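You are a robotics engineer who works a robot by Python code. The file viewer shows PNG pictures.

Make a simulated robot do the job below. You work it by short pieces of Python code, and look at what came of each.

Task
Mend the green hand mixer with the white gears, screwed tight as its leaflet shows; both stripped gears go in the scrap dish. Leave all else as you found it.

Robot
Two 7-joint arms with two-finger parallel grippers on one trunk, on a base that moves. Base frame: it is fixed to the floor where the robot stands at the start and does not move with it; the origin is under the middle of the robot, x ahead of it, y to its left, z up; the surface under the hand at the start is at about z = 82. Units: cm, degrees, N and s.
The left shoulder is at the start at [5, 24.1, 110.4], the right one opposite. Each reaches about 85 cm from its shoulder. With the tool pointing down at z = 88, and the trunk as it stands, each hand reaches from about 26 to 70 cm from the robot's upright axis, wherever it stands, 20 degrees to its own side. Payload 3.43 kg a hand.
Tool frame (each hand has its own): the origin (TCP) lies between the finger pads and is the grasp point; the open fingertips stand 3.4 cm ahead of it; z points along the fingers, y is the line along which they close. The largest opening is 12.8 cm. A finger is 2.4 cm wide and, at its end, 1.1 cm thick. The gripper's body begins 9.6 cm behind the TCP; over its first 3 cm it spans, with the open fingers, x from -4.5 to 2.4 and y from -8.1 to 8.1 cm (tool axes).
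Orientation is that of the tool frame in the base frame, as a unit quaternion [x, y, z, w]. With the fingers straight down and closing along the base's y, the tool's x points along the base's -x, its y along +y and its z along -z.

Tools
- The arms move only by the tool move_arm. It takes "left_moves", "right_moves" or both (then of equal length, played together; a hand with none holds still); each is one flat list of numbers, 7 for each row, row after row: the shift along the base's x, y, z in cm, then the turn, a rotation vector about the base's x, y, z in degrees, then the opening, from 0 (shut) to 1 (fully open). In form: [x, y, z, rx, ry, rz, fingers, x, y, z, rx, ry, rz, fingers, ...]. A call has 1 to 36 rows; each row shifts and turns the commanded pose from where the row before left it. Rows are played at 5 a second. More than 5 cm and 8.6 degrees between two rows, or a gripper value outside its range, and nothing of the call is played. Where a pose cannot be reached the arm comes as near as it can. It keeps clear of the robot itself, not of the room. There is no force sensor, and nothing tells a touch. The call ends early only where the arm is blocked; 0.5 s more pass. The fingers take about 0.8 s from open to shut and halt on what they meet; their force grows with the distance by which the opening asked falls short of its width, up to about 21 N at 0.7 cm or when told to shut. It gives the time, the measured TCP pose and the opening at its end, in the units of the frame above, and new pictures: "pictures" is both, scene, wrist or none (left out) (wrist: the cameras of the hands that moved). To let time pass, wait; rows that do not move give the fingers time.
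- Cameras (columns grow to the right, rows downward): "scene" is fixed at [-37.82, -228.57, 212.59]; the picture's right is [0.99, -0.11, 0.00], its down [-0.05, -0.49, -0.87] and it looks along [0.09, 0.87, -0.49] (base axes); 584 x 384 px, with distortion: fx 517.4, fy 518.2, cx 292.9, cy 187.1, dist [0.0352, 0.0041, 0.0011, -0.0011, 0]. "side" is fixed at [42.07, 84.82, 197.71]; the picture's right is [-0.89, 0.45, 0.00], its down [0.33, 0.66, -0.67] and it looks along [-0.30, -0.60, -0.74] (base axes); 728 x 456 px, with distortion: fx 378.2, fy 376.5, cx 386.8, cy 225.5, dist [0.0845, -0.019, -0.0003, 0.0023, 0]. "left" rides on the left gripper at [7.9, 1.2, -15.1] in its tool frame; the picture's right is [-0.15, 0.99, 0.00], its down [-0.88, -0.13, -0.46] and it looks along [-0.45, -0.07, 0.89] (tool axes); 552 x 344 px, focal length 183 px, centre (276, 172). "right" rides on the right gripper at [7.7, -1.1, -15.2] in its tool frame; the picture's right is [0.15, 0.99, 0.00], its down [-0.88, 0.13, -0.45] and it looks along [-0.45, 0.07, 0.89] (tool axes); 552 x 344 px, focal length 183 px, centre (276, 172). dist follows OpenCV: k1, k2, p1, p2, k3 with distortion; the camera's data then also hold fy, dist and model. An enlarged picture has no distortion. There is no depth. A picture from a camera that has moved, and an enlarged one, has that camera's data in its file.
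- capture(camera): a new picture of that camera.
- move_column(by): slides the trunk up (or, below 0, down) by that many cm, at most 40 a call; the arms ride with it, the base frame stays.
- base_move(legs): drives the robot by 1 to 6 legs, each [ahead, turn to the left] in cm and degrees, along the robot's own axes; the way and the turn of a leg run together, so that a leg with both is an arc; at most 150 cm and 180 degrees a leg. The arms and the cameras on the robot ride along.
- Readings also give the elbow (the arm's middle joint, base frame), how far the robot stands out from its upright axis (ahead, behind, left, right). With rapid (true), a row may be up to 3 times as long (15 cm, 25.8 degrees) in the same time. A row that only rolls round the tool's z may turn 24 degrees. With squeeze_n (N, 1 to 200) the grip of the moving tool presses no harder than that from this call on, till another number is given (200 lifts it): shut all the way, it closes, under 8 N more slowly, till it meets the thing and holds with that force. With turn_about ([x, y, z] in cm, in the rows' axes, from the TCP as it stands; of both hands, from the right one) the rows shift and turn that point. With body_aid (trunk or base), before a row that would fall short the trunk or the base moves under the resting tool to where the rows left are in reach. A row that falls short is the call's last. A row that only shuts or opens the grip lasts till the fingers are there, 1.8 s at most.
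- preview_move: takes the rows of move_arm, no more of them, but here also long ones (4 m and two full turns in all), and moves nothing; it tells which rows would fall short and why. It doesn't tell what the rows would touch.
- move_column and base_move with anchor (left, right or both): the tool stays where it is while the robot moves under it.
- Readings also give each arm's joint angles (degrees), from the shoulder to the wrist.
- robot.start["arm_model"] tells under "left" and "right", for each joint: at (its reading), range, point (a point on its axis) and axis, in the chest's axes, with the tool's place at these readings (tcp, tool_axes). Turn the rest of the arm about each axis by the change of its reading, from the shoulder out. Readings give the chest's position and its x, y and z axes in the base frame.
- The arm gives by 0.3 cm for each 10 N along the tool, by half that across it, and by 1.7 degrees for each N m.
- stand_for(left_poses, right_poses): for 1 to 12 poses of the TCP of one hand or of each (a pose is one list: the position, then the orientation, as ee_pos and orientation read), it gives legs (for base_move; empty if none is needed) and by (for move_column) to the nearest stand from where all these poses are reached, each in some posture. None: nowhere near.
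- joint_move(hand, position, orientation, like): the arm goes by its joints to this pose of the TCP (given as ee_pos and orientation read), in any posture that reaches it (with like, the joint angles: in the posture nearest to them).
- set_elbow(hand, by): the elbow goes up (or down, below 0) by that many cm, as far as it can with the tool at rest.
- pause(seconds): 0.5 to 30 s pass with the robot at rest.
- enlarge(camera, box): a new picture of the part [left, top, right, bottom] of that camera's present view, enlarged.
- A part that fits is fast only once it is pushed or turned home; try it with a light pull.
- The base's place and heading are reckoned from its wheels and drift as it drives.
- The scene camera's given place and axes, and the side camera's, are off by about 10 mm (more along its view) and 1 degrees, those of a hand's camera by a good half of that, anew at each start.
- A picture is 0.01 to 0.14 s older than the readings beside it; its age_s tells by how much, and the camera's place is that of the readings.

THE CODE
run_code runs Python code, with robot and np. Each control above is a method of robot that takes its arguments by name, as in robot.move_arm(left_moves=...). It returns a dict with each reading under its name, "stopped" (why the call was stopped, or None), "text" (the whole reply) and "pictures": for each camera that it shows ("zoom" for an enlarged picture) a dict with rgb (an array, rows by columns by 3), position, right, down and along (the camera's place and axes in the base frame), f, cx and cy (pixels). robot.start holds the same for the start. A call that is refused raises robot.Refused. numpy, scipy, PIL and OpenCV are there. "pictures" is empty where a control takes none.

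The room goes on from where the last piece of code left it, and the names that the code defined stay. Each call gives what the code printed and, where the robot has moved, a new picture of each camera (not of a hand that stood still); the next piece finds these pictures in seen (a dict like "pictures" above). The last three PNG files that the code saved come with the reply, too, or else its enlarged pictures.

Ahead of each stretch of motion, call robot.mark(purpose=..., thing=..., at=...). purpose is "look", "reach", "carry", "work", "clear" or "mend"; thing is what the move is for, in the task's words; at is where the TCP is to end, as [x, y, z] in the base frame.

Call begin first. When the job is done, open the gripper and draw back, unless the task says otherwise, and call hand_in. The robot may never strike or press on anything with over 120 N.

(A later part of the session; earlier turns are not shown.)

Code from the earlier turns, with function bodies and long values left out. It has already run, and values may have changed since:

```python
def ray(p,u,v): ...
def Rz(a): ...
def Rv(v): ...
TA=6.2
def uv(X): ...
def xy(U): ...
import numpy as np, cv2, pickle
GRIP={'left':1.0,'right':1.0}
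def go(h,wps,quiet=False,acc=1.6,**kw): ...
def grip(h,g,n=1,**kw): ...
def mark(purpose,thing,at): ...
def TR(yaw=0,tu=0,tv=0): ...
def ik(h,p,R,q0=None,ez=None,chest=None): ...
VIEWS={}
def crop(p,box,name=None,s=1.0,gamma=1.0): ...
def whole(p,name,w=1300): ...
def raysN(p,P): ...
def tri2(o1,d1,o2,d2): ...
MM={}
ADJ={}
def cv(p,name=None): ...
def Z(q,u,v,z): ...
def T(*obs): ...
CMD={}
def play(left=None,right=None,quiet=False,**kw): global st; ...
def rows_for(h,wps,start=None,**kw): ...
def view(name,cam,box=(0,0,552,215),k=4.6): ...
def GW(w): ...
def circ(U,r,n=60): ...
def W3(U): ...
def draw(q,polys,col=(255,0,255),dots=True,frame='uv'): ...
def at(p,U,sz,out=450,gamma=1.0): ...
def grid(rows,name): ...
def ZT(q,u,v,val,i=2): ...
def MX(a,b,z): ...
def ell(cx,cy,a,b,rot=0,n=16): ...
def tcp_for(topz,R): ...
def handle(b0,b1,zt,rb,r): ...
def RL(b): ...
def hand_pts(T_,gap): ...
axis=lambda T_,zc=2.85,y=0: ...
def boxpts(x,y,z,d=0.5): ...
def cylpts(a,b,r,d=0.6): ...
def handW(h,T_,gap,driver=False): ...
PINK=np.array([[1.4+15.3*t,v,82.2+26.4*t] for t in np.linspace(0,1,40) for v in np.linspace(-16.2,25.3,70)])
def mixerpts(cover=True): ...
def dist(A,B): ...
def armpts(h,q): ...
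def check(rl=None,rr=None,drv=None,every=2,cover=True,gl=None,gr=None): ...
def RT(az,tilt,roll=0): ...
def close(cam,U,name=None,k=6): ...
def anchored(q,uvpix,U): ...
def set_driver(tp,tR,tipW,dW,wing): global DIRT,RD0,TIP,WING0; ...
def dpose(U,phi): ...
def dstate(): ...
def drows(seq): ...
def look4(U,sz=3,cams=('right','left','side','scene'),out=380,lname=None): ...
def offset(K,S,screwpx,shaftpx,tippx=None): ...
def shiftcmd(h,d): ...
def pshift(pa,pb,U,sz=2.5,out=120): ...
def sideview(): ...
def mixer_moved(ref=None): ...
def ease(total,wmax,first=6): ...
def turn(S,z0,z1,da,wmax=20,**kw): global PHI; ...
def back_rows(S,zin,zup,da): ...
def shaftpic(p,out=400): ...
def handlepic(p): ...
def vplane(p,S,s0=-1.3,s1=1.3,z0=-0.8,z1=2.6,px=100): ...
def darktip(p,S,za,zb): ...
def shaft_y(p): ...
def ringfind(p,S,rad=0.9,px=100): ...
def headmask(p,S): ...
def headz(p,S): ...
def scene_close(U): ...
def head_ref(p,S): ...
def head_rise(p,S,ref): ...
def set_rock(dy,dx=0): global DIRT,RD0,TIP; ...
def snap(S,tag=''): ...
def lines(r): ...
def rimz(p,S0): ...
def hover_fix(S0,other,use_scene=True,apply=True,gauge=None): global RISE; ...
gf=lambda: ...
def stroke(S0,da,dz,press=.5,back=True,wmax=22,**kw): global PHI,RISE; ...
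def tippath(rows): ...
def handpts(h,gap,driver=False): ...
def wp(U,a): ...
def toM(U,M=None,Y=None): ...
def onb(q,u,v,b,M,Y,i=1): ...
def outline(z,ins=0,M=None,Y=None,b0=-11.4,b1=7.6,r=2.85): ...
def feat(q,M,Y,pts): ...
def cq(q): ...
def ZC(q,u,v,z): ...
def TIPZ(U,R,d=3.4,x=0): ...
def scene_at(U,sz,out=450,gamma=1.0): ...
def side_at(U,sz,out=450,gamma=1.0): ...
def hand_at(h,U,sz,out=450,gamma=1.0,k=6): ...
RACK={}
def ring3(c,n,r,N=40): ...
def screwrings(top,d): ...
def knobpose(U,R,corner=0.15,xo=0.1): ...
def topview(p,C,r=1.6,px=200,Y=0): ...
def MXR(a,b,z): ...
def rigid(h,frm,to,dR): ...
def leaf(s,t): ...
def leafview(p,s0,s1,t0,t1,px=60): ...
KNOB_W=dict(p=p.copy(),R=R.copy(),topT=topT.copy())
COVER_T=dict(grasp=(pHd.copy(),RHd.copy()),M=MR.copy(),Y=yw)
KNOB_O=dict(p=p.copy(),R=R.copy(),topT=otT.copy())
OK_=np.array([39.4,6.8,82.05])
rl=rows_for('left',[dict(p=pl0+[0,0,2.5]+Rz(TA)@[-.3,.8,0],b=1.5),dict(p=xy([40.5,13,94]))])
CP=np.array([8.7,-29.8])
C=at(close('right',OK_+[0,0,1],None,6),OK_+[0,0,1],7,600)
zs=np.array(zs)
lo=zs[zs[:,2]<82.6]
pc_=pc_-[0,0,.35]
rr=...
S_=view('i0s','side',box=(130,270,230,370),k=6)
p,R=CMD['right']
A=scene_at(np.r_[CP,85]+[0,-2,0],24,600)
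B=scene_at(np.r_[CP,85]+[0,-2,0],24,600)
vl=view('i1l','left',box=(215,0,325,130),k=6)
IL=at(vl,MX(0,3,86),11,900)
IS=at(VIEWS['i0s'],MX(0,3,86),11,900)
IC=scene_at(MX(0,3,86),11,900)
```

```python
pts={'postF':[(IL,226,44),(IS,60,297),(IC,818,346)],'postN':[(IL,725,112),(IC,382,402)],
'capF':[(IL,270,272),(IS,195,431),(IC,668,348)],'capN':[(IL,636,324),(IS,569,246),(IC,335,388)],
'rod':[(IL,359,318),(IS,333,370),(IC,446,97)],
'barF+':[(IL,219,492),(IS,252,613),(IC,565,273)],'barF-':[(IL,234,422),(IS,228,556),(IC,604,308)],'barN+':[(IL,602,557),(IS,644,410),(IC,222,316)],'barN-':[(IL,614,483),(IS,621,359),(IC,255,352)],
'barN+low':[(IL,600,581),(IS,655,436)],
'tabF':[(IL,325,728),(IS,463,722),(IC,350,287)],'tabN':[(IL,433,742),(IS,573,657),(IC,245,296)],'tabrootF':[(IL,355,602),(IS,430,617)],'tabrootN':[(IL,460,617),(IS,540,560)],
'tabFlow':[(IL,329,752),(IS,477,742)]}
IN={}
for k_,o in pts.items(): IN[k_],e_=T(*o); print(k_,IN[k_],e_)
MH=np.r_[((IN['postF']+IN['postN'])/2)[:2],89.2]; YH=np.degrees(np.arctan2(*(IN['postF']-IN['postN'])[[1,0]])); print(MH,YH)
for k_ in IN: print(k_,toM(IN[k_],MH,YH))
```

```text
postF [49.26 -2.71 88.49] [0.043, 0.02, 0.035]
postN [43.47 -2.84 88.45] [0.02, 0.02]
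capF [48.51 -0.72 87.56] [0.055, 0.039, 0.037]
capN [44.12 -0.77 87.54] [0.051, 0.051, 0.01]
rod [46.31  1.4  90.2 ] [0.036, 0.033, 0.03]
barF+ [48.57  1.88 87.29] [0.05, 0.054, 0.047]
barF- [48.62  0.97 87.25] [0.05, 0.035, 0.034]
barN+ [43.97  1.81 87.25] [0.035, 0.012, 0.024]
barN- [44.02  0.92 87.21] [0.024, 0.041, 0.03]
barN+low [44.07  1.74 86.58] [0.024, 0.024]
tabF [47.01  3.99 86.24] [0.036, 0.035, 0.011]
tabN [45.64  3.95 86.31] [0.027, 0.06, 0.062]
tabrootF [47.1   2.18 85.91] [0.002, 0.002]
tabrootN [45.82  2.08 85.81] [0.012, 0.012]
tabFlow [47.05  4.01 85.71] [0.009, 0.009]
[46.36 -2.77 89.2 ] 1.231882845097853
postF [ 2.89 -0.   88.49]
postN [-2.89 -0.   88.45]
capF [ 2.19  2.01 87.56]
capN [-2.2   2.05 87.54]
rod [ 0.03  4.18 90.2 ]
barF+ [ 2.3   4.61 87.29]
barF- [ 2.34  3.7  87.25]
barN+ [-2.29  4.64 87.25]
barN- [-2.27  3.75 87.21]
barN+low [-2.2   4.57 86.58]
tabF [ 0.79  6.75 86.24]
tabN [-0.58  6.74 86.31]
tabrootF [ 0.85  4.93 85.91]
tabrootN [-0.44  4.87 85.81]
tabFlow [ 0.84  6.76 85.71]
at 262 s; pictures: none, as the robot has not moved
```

```python
M0=np.array([46.35,-2.77,89.2]); MY=1.0; Bm=Rz(TA+MY)
def mixerpts(cover=False):
    Pn=[boxpts((-4.5,4.5),(-11.4,7.6),(82,85.3),.5),boxpts((-2.8,2.8),(-5.6,-2.2),(85,87.6),.4),cylpts((0,-9.04,85),(0,-9.04,90),.3,.3)]+[cylpts((s*2.9,0,85),(s*2.9,0,88.47),.55,.25) for s in (-1,1)]
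    if cover: Pn+=[boxpts((-4.5,4.5),(-11.4,7.6),(85,88.8),.5),cylpts((0,-6.25,88.8),(0,-6.25,93.5),1.02,.3),cylpts((0,1.4,88.8),(0,1.4,93.5),1.02,.3),cylpts((0,-6.3,93.6),(0,1.5,93.6),1.02,.3)]
    return np.vstack(Pn)@Rz(MY).T+np.r_[M0[:2],0]
p,R=CMD['right']; RE=TR(MY-180); pE=TIPZ(MX(0,4.18,86.62),RE)
rr=rows_for('right',[dict(p=p-R@[0,0,4.5],b=1.5),dict(p=xy([26,-28,99]),R=TR(-115,0,20),b=6,w=8.4),dict(p=pE+[0,0,6.3],R=RE,g=GW(1.9),b=2,w=8.4),dict(p=pE+[0,0,2.4],v=2)])
print(len(rr)); q=check(rr=rr,every=2,cover=False); print(q)
```

```text
18
0 L [40. 13. 94.] R [  9. -34.  92.] L-R 40.4 leaflets 9.2 14.8 mixer 8.3 35.0 q7 144 -100
2 L [40. 13. 94.] R [ 12. -34.  96.] L-R 40.7 leaflets 9.2 15.1 mixer 8.3 33.2 q7 144 -89
4 L [40. 13. 94.] R [ 19. -31.  97.] L-R 41.5 leaflets 9.2 12.9 mixer 8.3 26.3 q7 144 -60
6 L [40. 13. 94.] R [ 26. -27.  99.] L-R 33.6 leaflets 9.2 10.2 mixer 8.3 20.5 q7 144 -33
8 L [40. 13. 94.] R [ 31. -21.  98.] L-R 25.3 leaflets 9.2 8.9 mixer 8.3 14.2 q7 144 -4
10 L [40. 13. 94.] R [ 36. -14.  98.] L-R 19.0 leaflets 9.2 12.8 mixer 8.3 9.6 q7 144 21
12 L [40. 13. 94.] R [40. -7. 97.] L-R 12.5 leaflets 9.2 14.8 mixer 8.3 6.0 q7 144 40
14 L [40. 13. 94.] R [45. -1. 97.] L-R 6.4 leaflets 9.2 11.4 mixer 8.3 4.5 q7 144 51
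16 L [40. 13. 94.] R [46.  1. 94.] L-R 6.3 leaflets 9.2 9.6 mixer 8.3 2.8 q7 144 52
17 L [40. 13. 94.] R [46.  1. 92.] L-R 6.7 leaflets 9.2 9.1 mixer 8.3 2.2 q7 144 52
{'left': array([ 78.29,  19.98, -88.53,  72.64,  98.91, -56.24, 144.17]), 'right': array([  87.91,   19.58, -100.92,   60.1 ,  -85.87,   78.94,   51.6 ])}
at 262 s; pictures: none, as the robot has not moved
```

```python
rr=rows_for('right',[dict(p=p-R@[0,0,5.2],b=1.5),dict(p=xy([26,-28,99.5]),R=TR(-115,0,20),b=6,w=8.4),dict(p=pE+[0,0,7],R=RE,g=GW(1.9),b=2,w=8.4),dict(p=pE+[0,0,4.0],v=2)])
mark('reach','ejector of the green mixer',pE)
play(right=rr)
vr=view('i2r','right',box=(190,80,390,230),k=6)
KR=at(cq(vr),MX(0,3,87),10,900)
grid([[draw(KR,[circ(MX(-2.9,0,88.47),.55,20),circ(MX(2.9,0,88.47),.55,20),circ(MX(0,4.18,90.2),.2,12),[MX(a,b,87.25) for a in (-2.3,2.3) for b in (3.72,4.62)]])]],'/workdir/a.png')
```

```text
right cmd [46.28  1.41 94.02] read-cmd [-0.    0.02 -0.04] [-0.11  0.12 -0.2 ] gap 1.92 q [88, 20, -97, 61, -88, 82, 52] elb [ 27. -21. 122.]
t 265.8 chest [-14.28   3.69 123.07]
at 266 s; pictures: scene, right, side, a.png
```

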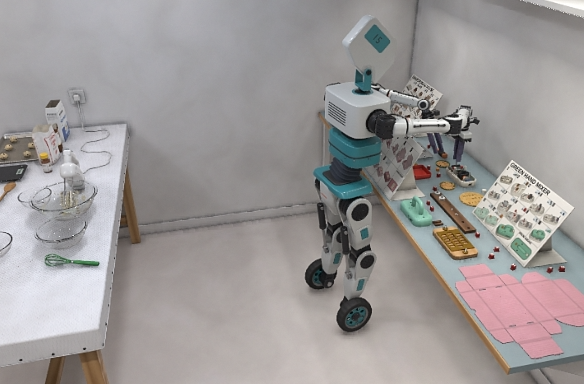

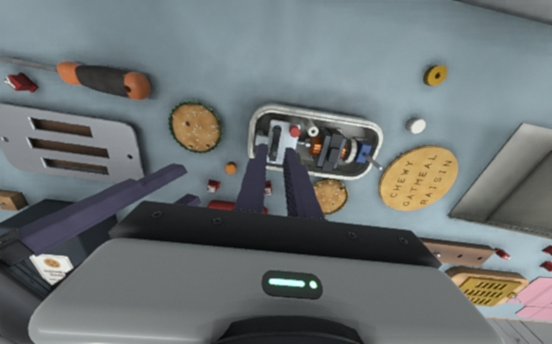

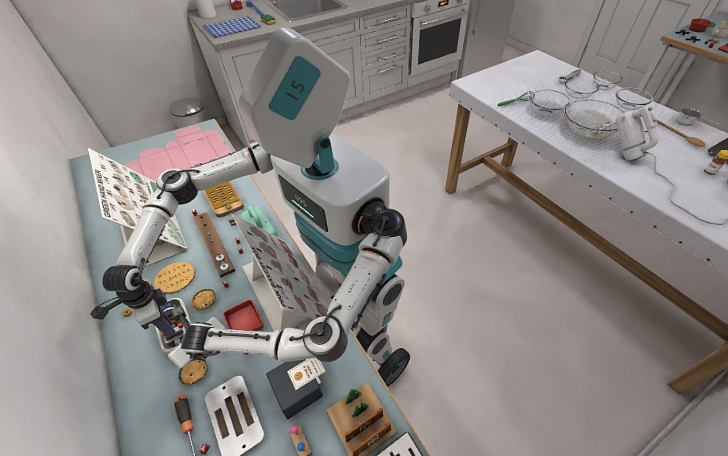

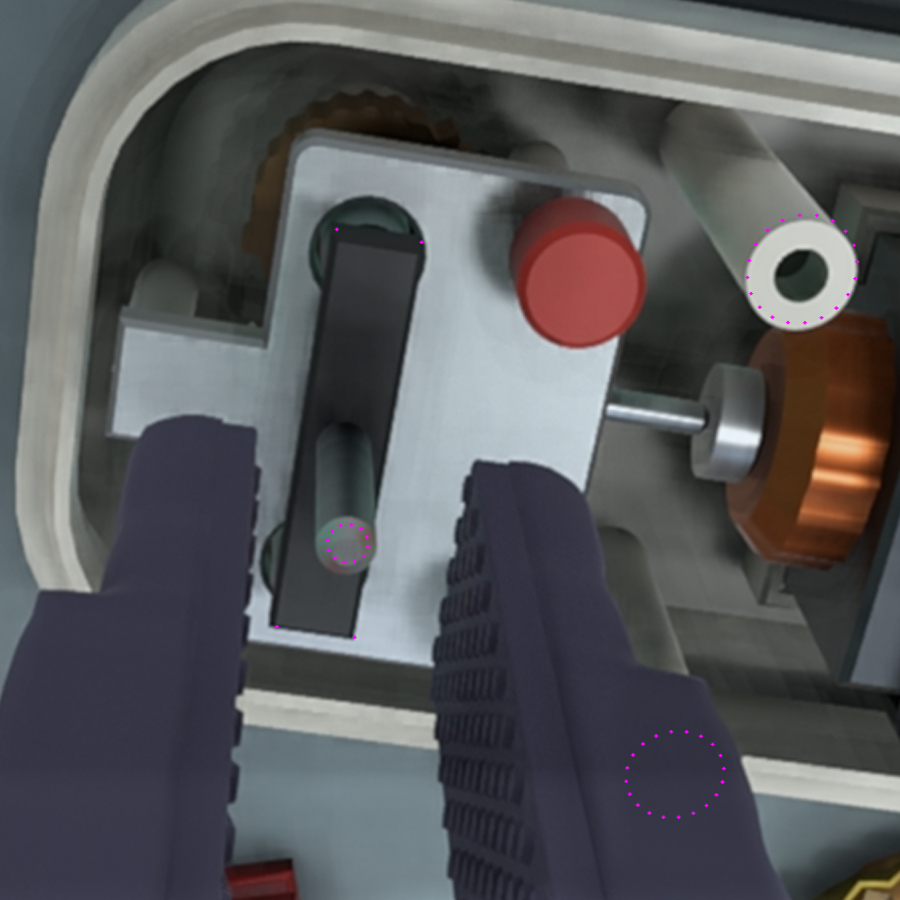

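```python
pE=TIPZ(MX(-0.04,4.2,86.62),RE)
go('right',[dict(p=pE,v=1.6)],quiet=True)
grip('right',0,squeeze_n=12)
EJ=dict(home=(pE.copy(),RE.copy()),M=M0.copy(),Y=MY)
A0=hand_at('left',MX(0,4.18,87.5),8,600); R0=hand_at('right',MX(0,4.18,87),7,600)
mark('work','ejector of the green mixer, drawn out',pE+[0,0,2.5])
go('right',[dict(p=pE+[0,0,2.6],v=.8)],quiet=True)
A1=hand_at('left',MX(0,4.18,87.5),8,600); R1=hand_at('right',MX(0,4.18,89.6),7,600)
grid([[A0,R0],[A1,R1]],'/workdir/a.png'); grid([[scene_at(MX(0,4.18,88),9,600),side_at(MX(0,4.18,88),9,600)]],'/workdir/b.png')
```

```text
right cmd [46.24  1.43 90.02] read-cmd [-0.04  0.08  0.12] [-0.11  0.01 -0.09] gap 0.92 q [84, 19, -98, 59, -90, 79, 51] elb [ 27. -21. 120.]
t 267.9 chest [-14.27   3.69 123.07]
at 269 s; pictures: scene, right, side, a.png, b.png
```

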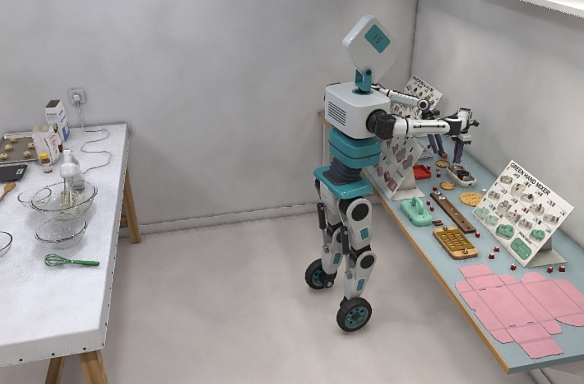

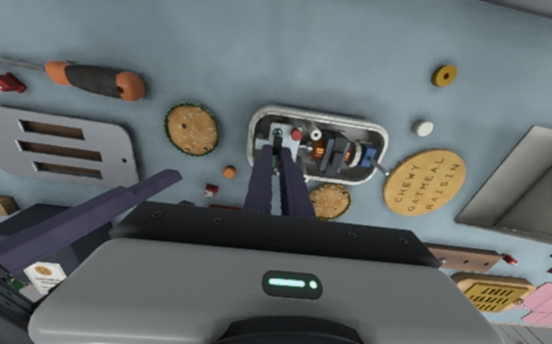

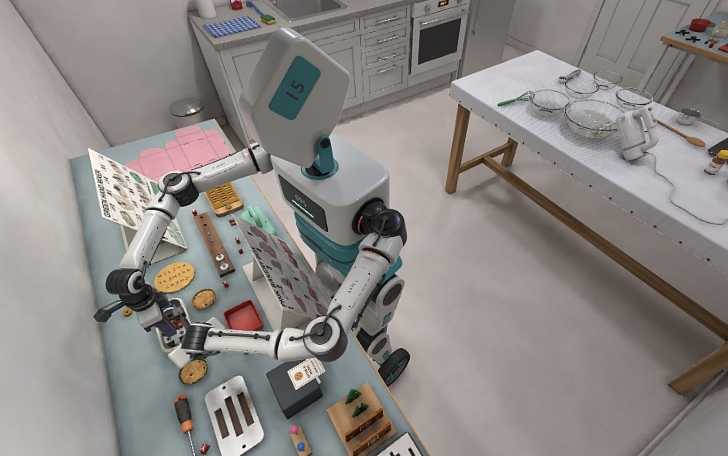

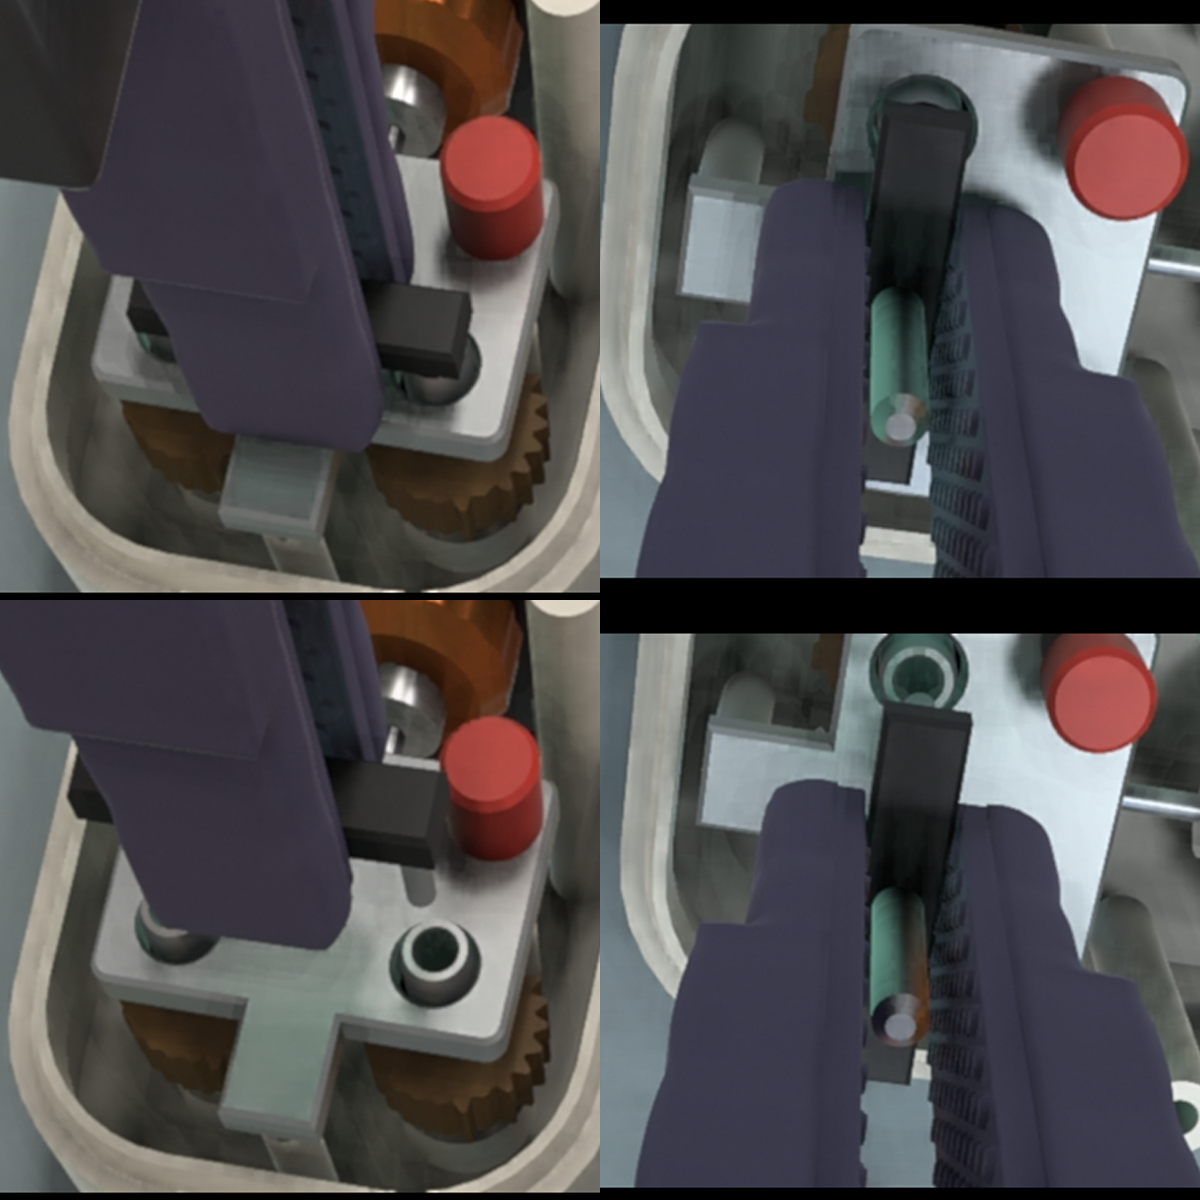

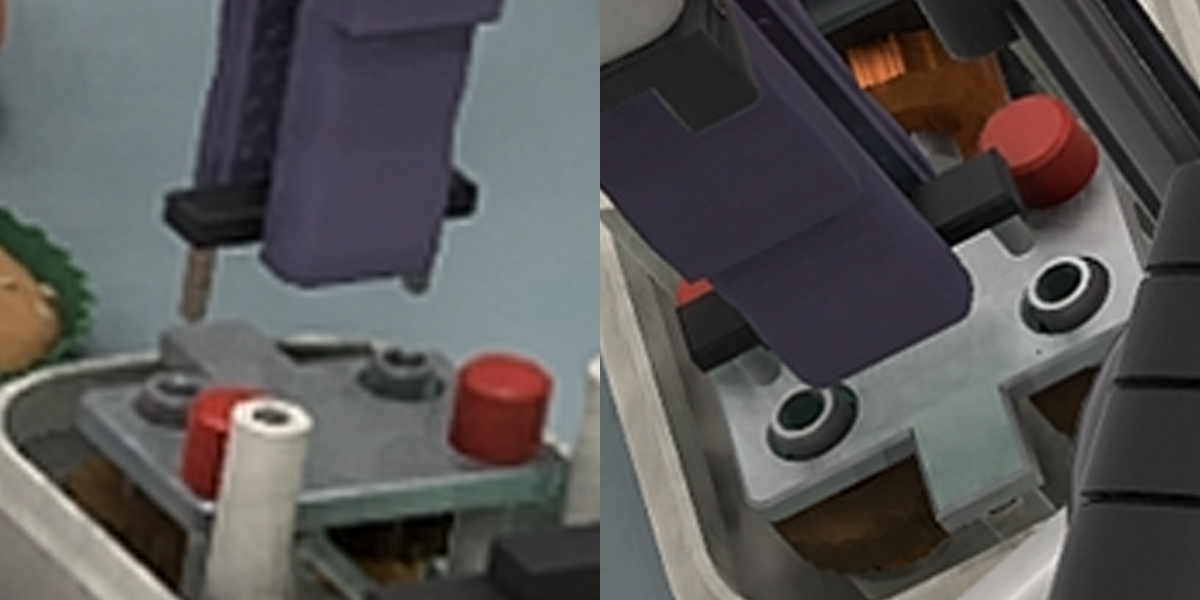

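```python
p,R=CMD['right']; EJC=(RACK['ejA']+RACK['ejB'])/2; RE2=TR(-180.1); pE2=TIPZ(EJC+[0,0,2.9],RE2)
rr=rows_for('right',[dict(p=p+[0,0,3.6],b=2,v=3),dict(p=xy([36,-13,96]),b=5),dict(p=pE2+[0,0,4.5],R=RE2,b=3),dict(p=pE2,v=2.5)])
RP=RT(105,50); cornerT=np.array([-1.05,0,3.25]); pP=xy(MX(0,5.9,86.25+.2))-RP@cornerT
rl=rows_for('left',[dict(p=pP+Rz(TA)@[-.6,2.2,3.6],R=RP,g=0,b=2),dict(p=pP+Rz(TA)@[-.1,.4,1.3],v=2)])
rl=np.vstack([np.tile([0,0,0,0,0,0,GRIP['left']],(2,1)),rl])
print(len(rl),len(rr)); q=check(rl=rl,rr=rr,every=2,cover=False,gl=0,gr=.9); print(q)
qL=ik('left',pP,RP,q['left']); print(qL)
RC=TR(MY-270)
for a_ in (-2.2,2.2):
    pc=TIPZ(MX(a_,2.33,86.5),RC); qR_=ik('right',pc,RC,[88,20,-100,60,-86,79,140]); print(qR_, dist(np.vstack([handW('left',(pP,RP),0),armpts('left',qL[0])]),np.vstack([handW('right',(pc,RC),2.2),armpts('right',qR_[0])])), dist(mixerpts(),handW('right',(pc,RC),2.2)))
```

```text
8 13
0 L [40. 13. 94.] R [46.  1. 94.] L-R 6.2 leaflets 9.1 9.0 mixer 8.3 3.2 q7 144 52
2 L [41. 12. 94.] R [44. -2. 96.] L-R 7.1 leaflets 8.8 11.3 mixer 7.8 4.2 q7 142 56
4 L [44.  9. 93.] R [39. -9. 96.] L-R 12.7 leaflets 6.7 14.2 mixer 5.1 6.1 q7 125 60
6 L [46.  6. 91.] R [ 34. -16.  96.] L-R 18.6 leaflets 3.5 13.0 mixer 2.9 9.5 q7 113 60
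8 L [46.  5. 91.] R [ 30. -23.  95.] L-R 26.0 leaflets 2.5 9.7 mixer 2.2 14.2 q7 112 55
10 L [46.  5. 91.] R [ 26. -28.  93.] L-R 31.4 leaflets 2.5 9.2 mixer 2.2 19.4 q7 112 48
12 L [46.  5. 91.] R [ 26. -28.  90.] L-R 30.3 leaflets 2.5 10.4 mixer 2.2 19.1 q7 112 48
{'left': array([ 66.87,   2.76, -76.  ,  41.82, 111.37, -53.44, 111.62]), 'right': array([  85.06,   87.01, -105.05,  121.19, -100.9 ,   73.14,   48.24])}
(array([ 65.91,   0.77, -75.64,  38.28, 111.73, -53.31, 109.06]), 0.0, array([ 13.67,  32.9 , 110.86]), 58.9)
(array([  86.08,   24.83, -101.94,   68.83,  -88.42,   76.05,  145.47]), 0.0, array([ 26.34, -23.65, 120.67]), 52.6) 0.5 0.7
(array([  84.76,   18.07, -100.61,   51.51,  -86.27,   77.33,  134.79]), 0.0, array([ 26.63, -20.01, 119.95]), 56.7) 0.7 0.7
at 269 s; pictures: none, as the robot has not moved
```

```python
for az,tl in ((110,50),(112,55),(116,55),(120,55)):
    RP=RT(az,tl); pP=xy(MX(0,6.0,86.25+.2))-RP@cornerT
    rl=rows_for('left',[dict(p=pP+Rz(TA)@[-.6,2.2,3.6],R=RP,g=0,b=2),dict(p=pP,v=2)]); q_=None; p_,R_=CMD['left']
    for r in rl: p_=p_+r[:3]; R_=Rv(r[3:6])@R_; q_,e_,el_,d_=ik('left',p_,R_,q_)
    HL_=np.vstack([handW('left',(pP,RP),0),armpts('left',q_)])
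    BOX=boxpts((14,29),(26,42),(82,100),1.0)
    print(az,tl,q_.round(0),el_.round(0),d_,'pink',dist(PINK,HL_),'box',dist(BOX,HL_),'R',[dist(HL_,handW('right',(TIPZ(MX(a_,2.3,86.5),RC),RC),2.2)) for a_ in (-2.2,2.2)],'low',HL_[HL_[:,1]>8][:,2].min().round(1))
print(Z(VIEWS['i0s'] if False else at(close('side',np.array([20,33,92.])),np.array([20,33,92.]),30,600),300,300,92))
grid([[side_at(np.array([20,33,92.]),36,600),hand_at('right',np.array([22,33,90.]),36,600,k=3)]],'/workdir/a.png')
```

```text
110 50 [ 65.   5. -78.  48. 108. -47. 119.] [ 13.  35. 110.] 57.4 pink 2.8 box 2.5 R [0.6, 0.7] low 90.2
112 55 [ 62.   7. -75.  51. 110. -43. 117.] [ 12.  36. 109.] 56.8 pink 3.6 box 0.5 R [0.7, 0.8] low 89.5
116 55 [ 62.  10. -78.  57. 106. -37. 125.] [ 11.  37. 109.] 55.6 pink 3.8 box 0.5 R [0.7, 0.8] low 89.5
120 55 [ 62.  12. -81.  62. 101. -32. 135.] [ 11.  38. 109.] 54.5 pink 3.7 box 0.3 R [0.7, 0.7] low 89.5
[20. 33. 92.]
at 269 s; pictures: a.png
```

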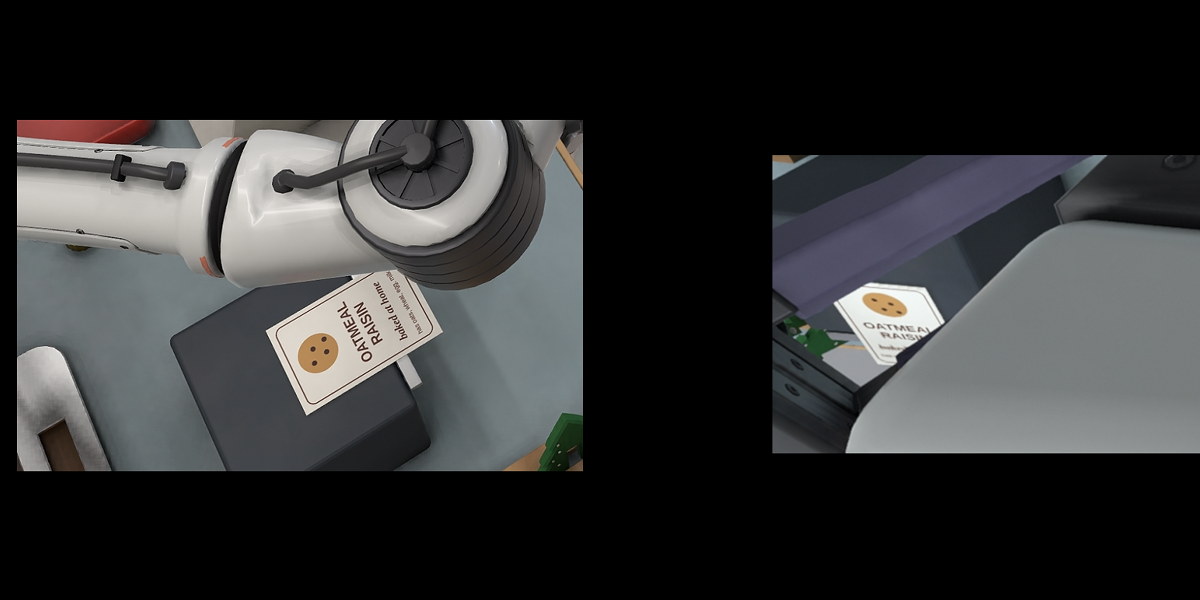

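```python
A=side_at(np.array([20,33,92.]),36,600); B=crop(VIEWS['c0l'],(0,0,VIEWS['c0l']['rgb'].shape[1],VIEWS['c0l']['rgb'].shape[0]),None,1300/VIEWS['c0l']['rgb'].shape[1])
print(T((A,318,354),(B,1118,486)))
RP=RT(110,50); pP=xy(MX(0,6.0,86.25+.2))-RP@cornerT
mark('carry','ejector to the rack',TIPZ(EJC+[0,0,.5],RE2))
st=robot.set_elbow(hand='left',by=5); print(uv(st['left_elbow']),st['stopped'])
rl=rows_for('left',[dict(p=pP+Rz(TA)@[-.6,2.2,3.6],R=RP,g=0,b=2),dict(p=pP+Rz(TA)@[-.1,.4,1.3],v=2)])
rl=np.vstack([np.tile([0,0,0,0,0,0,GRIP['left']],(2,1)),rl])
play(left=rl,right=rr)
KR=at(cq(close('right',EJC+[1.2,0,1.2],None,5)),EJC+[1,0,1.5],6,700)
KL=hand_at('left',MX(0,4.5,86.5),8,700,k=5)
grid([[KR,KL],[scene_at(EJC+[0,0,1.5],8,700),side_at(EJC+[0,0,1.5],8,700)]],'/workdir/a.png'); KSc=scene_at(EJC+[0,0,1.5],8,700); KSd=side_at(EJC+[0,0,1.5],8,700)
```

```text
(array([20.45, 35.39, 89.3 ]), [0.032, 0.032])
[ 13.13  42.86 122.16] None
left cmd [45.52  5.33 90.64] read-cmd [-0.05  0.15 -0.03] [ 0.11  0.26 -0.35] gap 0.01 q [72, 7, -92, 50, 123, -42, 117] elb [ 14.  36. 114.]
right cmd [ 26.28 -28.22  89.58] read-cmd [ 0.23  0.04 -0.04] [-0.22  0.24 -0.03] gap 0.92 q [81, 87, -102, 121, -101, 73, 48] elb [  6. -48. 122.]
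t 273.1 chest [-14.19   3.72 123.18]
at 273 s; pictures: scene, right, left, side, a.png
```

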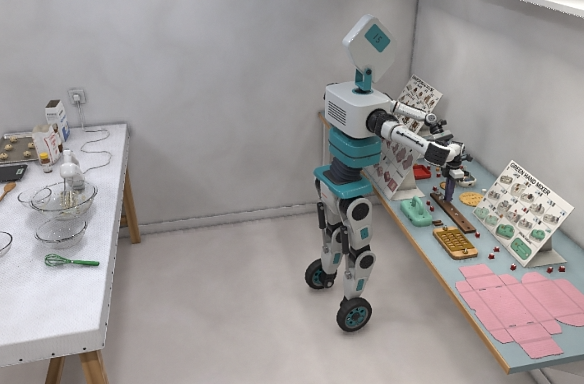

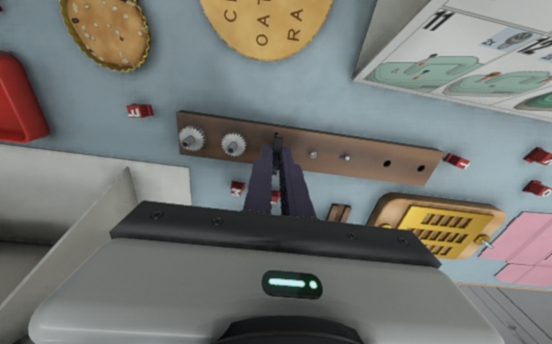

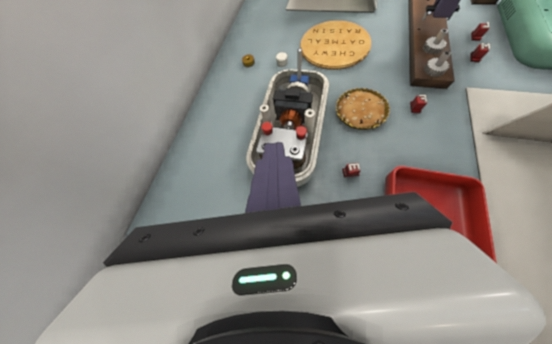

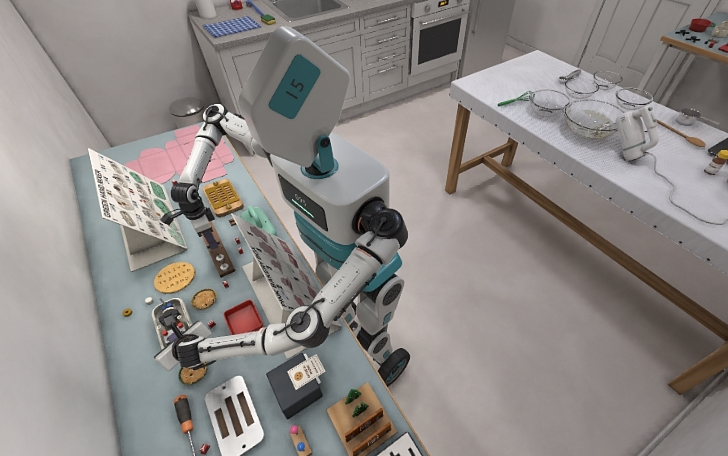

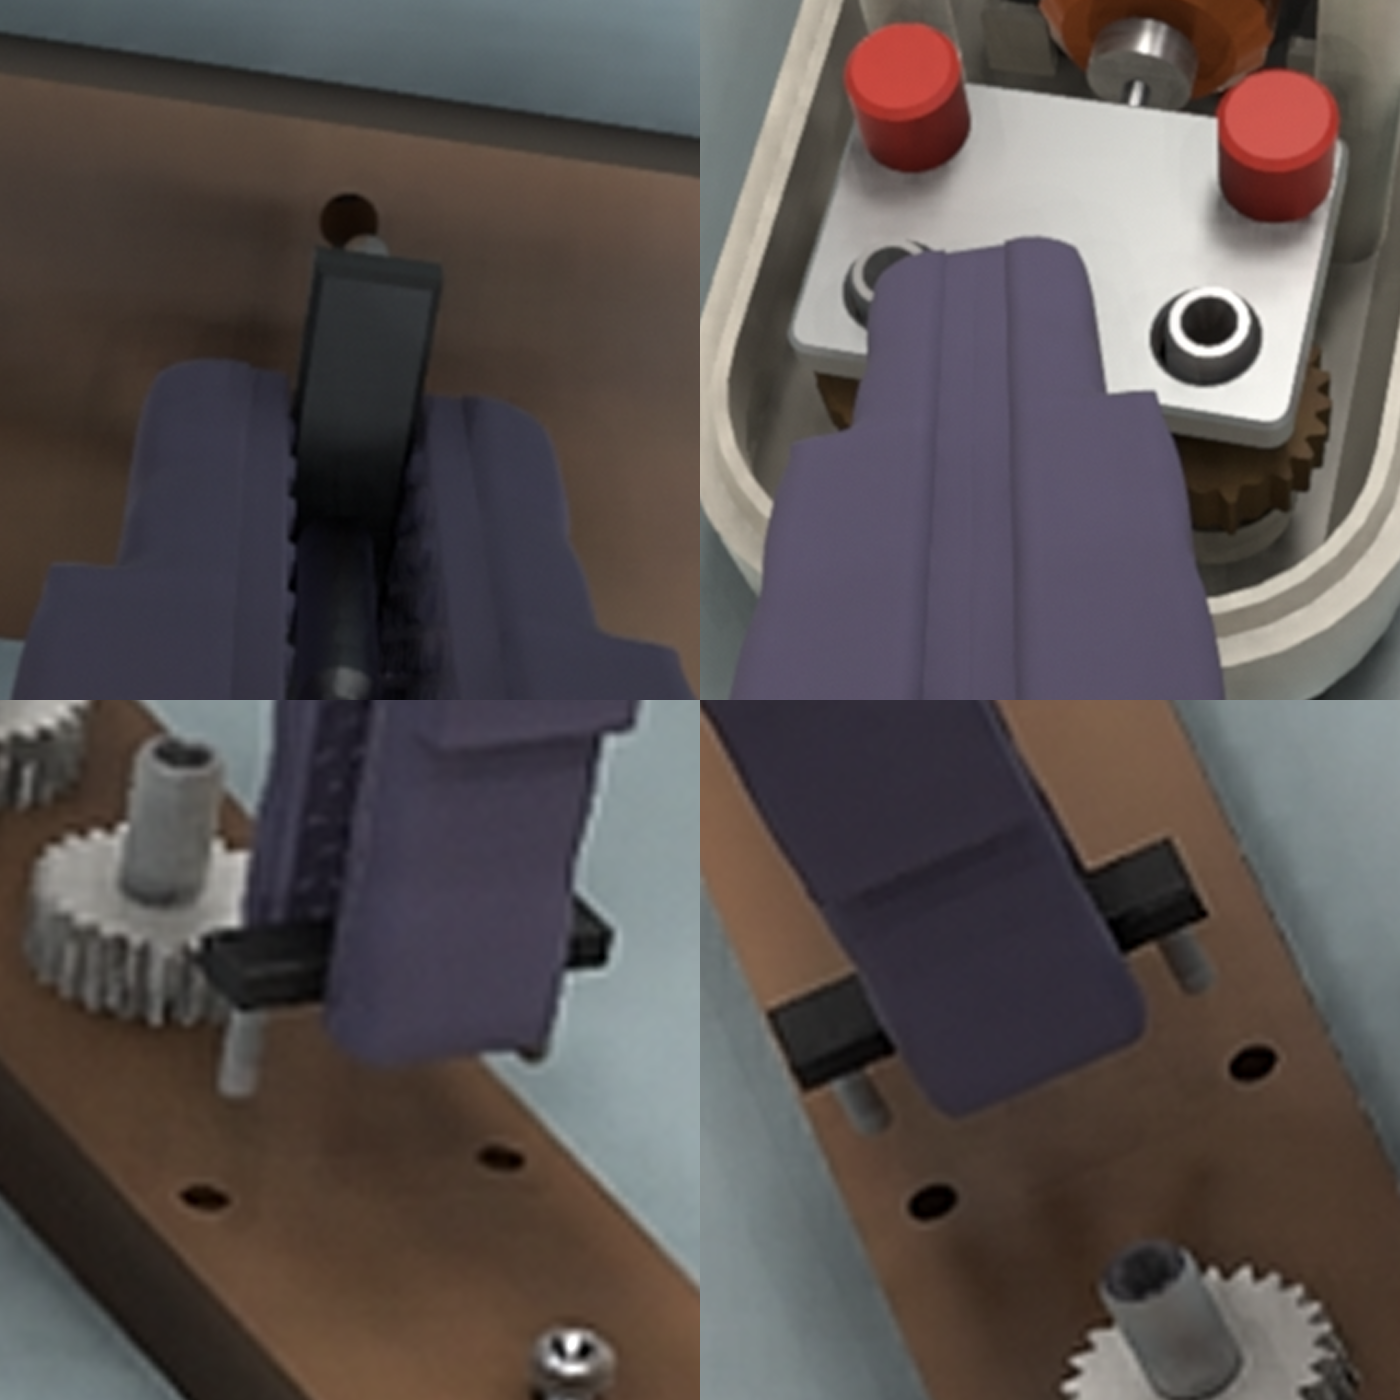

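```python
def anch(q,px,U):
    """camera shifted so that pixel px looks exactly at U"""
    c=dict(cv(q)); o,d=ray(c,*px); X=xy(U); c['position']=c['position']+((X-o)-d*((X-o)@d)); return c
hB=RACK['ejB']; hA=RACK['ejA']
tF=T((anch(KR,(349,222),hB),367,258),(anch(KSd,(233,502),hB),170,418),(anch(KSc,(501,458),hB),532,352)); print(tF[0]-hB,tF[1])
tN=T((anch(KSd,(552,362),hA),495,279),(anch(KSc,(205,497),hA),236,390)); print(tN[0]-hA,tN[1])
print(ZC(KR,349,222,83.29)-hB, ZT(KR,367,258,4.82))
```

```text
[ 0.13 -0.12  1.49] [0.011, 0.042, 0.041]
[ 0.12 -0.12  1.48] [0.018, 0.018]
[-0.16  0.1   0.01] [1.81 0.02 4.82]
at 273 s; pictures: none, as the robot has not moved
```

```python
p,R=CMD['right']; d=Rz(TA)@[-0.135,0.115,0]
go('right',[dict(p=p+d-[0,0,.9],v=.8,b=.1),dict(p=p+d-[0,0,2.25],v=.4)])
EJ['park']=(CMD['right'][0].copy(),CMD['right'][1].copy())
grid([[scene_at(EJC+[0,0,1.5],8,600),side_at(EJC+[0,0,1.5],8,600)]],'/workdir/a.png')
```

```text
right cmd [ 26.15 -28.11  87.33] read-cmd [0.02 0.06 0.01] [-0.22  0.24 -0.03] gap 0.92 q [78, 85, -103, 120, -104, 70, 50] elb [  6. -48. 122.]
t 274.3 chest [-14.18   3.73 123.18]
at 274 s; pictures: scene, right, side, a.png
```

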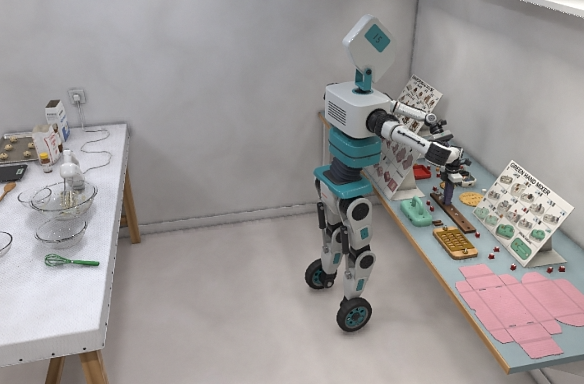

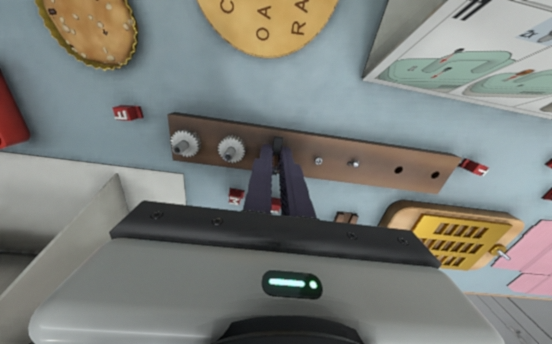

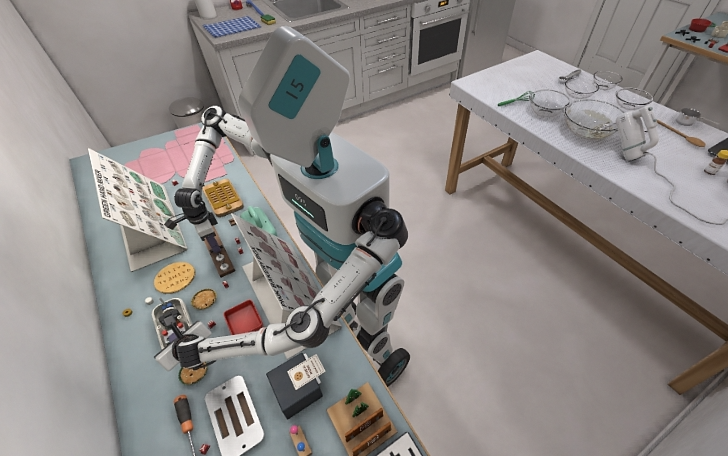

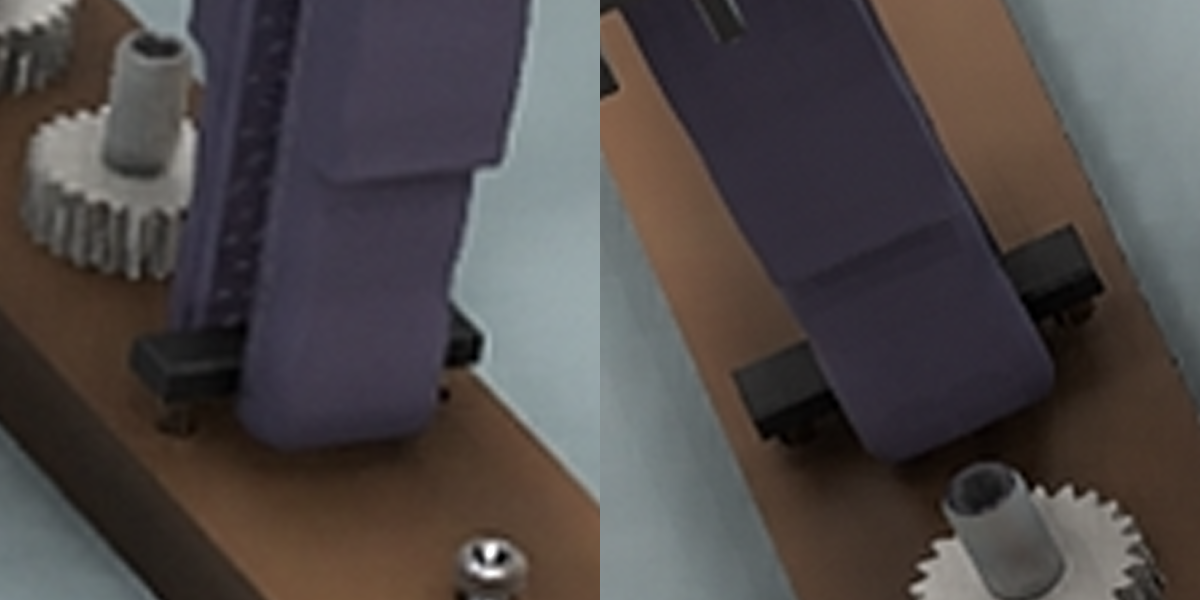

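```python
play(right=[[0,0,-.25,0,0,0,0]],quiet=True); EJ['park']=(CMD['right'][0].copy(),CMD['right'][1].copy())
mark('clear','ejector in the rack',CMD['right'][0]+[0,0,5])
grip('right',GW(2.2),squeeze_n=200,quiet=True)
A=scene_at(EJC+[0,0,1.5],8,600)
offL=np.mean([ZC(KL,579,112,87.55)-MX(-2.2,2.03,87.55),ZC(KL,205,65,87.55)-MX(2.2,2.03,87.55)],0); print(offL, toM(ZC(KL,509,320,86.55)-offL))
pP=xy(MX(0,6.0,86.25)+offL)-RP@cornerT+[0,0,.2]
p,R=CMD['right']; pc=TIPZ(MX(-2.2,2.3,86.5),RC)
rr=rows_for('right',[dict(p=p+[0,0,5.6],b=1.2,v=3),dict(p=xy([35,-14,96]),R=TR(-230),b=5,w=8.4),dict(p=pc+[0,0,5],R=RC,b=2,w=8.4),dict(p=pc+[0,0,2.2],v=2)])
rl=rows_for('left',[dict(p=pP+[0,0,.25],v=1,b=.1),dict(p=pP-[0,0,.35],v=.25)])
print(len(rl),len(rr)); q=check(rl=rl,rr=rr,every=2,cover=False,gl=0)
grid([[A]],'/workdir/a.png')
```

```text
[ 0.08 -0.38  0.  ] [-1.8   4.23 86.55]
4 15
0 L [46.  5. 90.] R [ 26. -28.  88.] L-R 30.0 leaflets 4.0 10.2 mixer 1.5 18.6 q7 117 49
2 L [46.  5. 89.] R [ 27. -27.  93.] L-R 29.8 leaflets 3.5 9.4 mixer 0.8 18.0 q7 116 53
4 L [46.  5. 89.] R [ 30. -22.  94.] L-R 25.1 leaflets 3.4 9.9 mixer 0.5 13.3 q7 115 76
6 L [46.  5. 89.] R [ 33. -18.  95.] L-R 19.2 leaflets 3.4 11.3 mixer 0.5 9.7 q7 115 97
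8 L [46.  5. 89.] R [ 36. -13.  96.] L-R 14.0 leaflets 3.4 12.7 mixer 0.5 7.8 q7 115 116
10 L [46.  5. 89.] R [40. -7. 95.] L-R 8.4 leaflets 3.4 12.8 mixer 0.5 4.1 q7 115 132
12 L [46.  5. 89.] R [44. -1. 95.] L-R 3.4 leaflets 3.4 10.1 mixer 0.5 3.0 q7 115 145
14 L [46.  5. 89.] R [44. -1. 92.] L-R 0.8 leaflets 3.4 8.9 mixer 0.5 0.7 q7 115 146
at 276 s; pictures: scene, right, side, a.png
```

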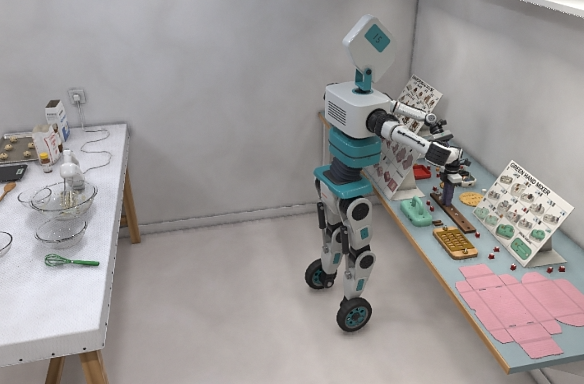

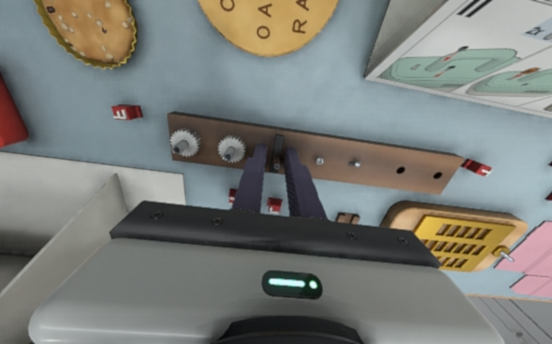

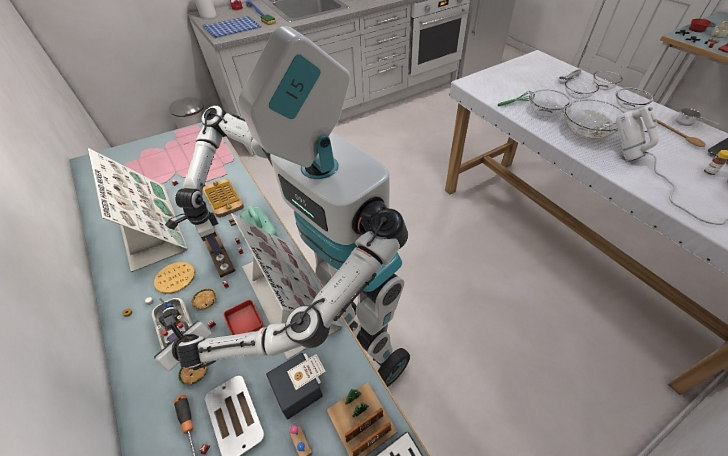

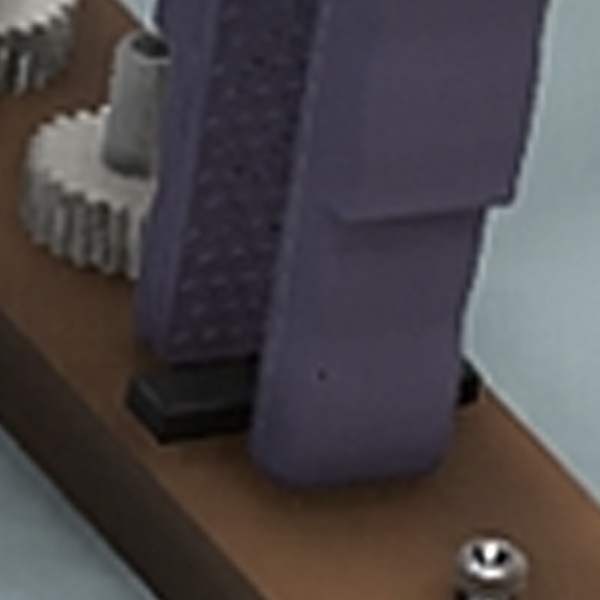

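```python
rl=rows_for('left',[dict(p=pP+[0,0,.25],v=1,b=.1),dict(p=pP-[0,0,.5],v=.25)])
mark('reach','near red cap (right), plate held down (left)',pc)
play(left=rl,right=rr)
KR=at(cq(close('right',MX(-1,2.5,87),None,5)),MX(-1,2.5,87),9,700)
grid([[draw(KR,[circ(MX(-2.2,2.03,87.55),.6,24),circ(MX(-2.9,0,88.47),.55,20)]),hand_at('left',MX(0,4,86.5),9,700,k=5)],[scene_at(MX(0,4,87),10,700),side_at(MX(0,4,87),10,700)]],'/workdir/a.png')
```

```text
left cmd [45.71  4.56 88.84] read-cmd [0.15 0.04 0.85] [-0.82 -0.26 -0.25] gap 0.01 q [70, 5, -90, 46, 124, -42, 114] elb [ 14.  35. 113.]
right cmd [44.11 -0.51 92.1 ] read-cmd [ 0.05  0.11 -0.  ] [ 0.49  0.14 -0.07] gap 2.23 q [86, 26, -97, 70, -90, 80, 145] elb [ 26. -24. 121.]
t 279.5 chest [-14.4    3.82 123.26]
at 280 s; pictures: scene, right, left, side, a.png
```

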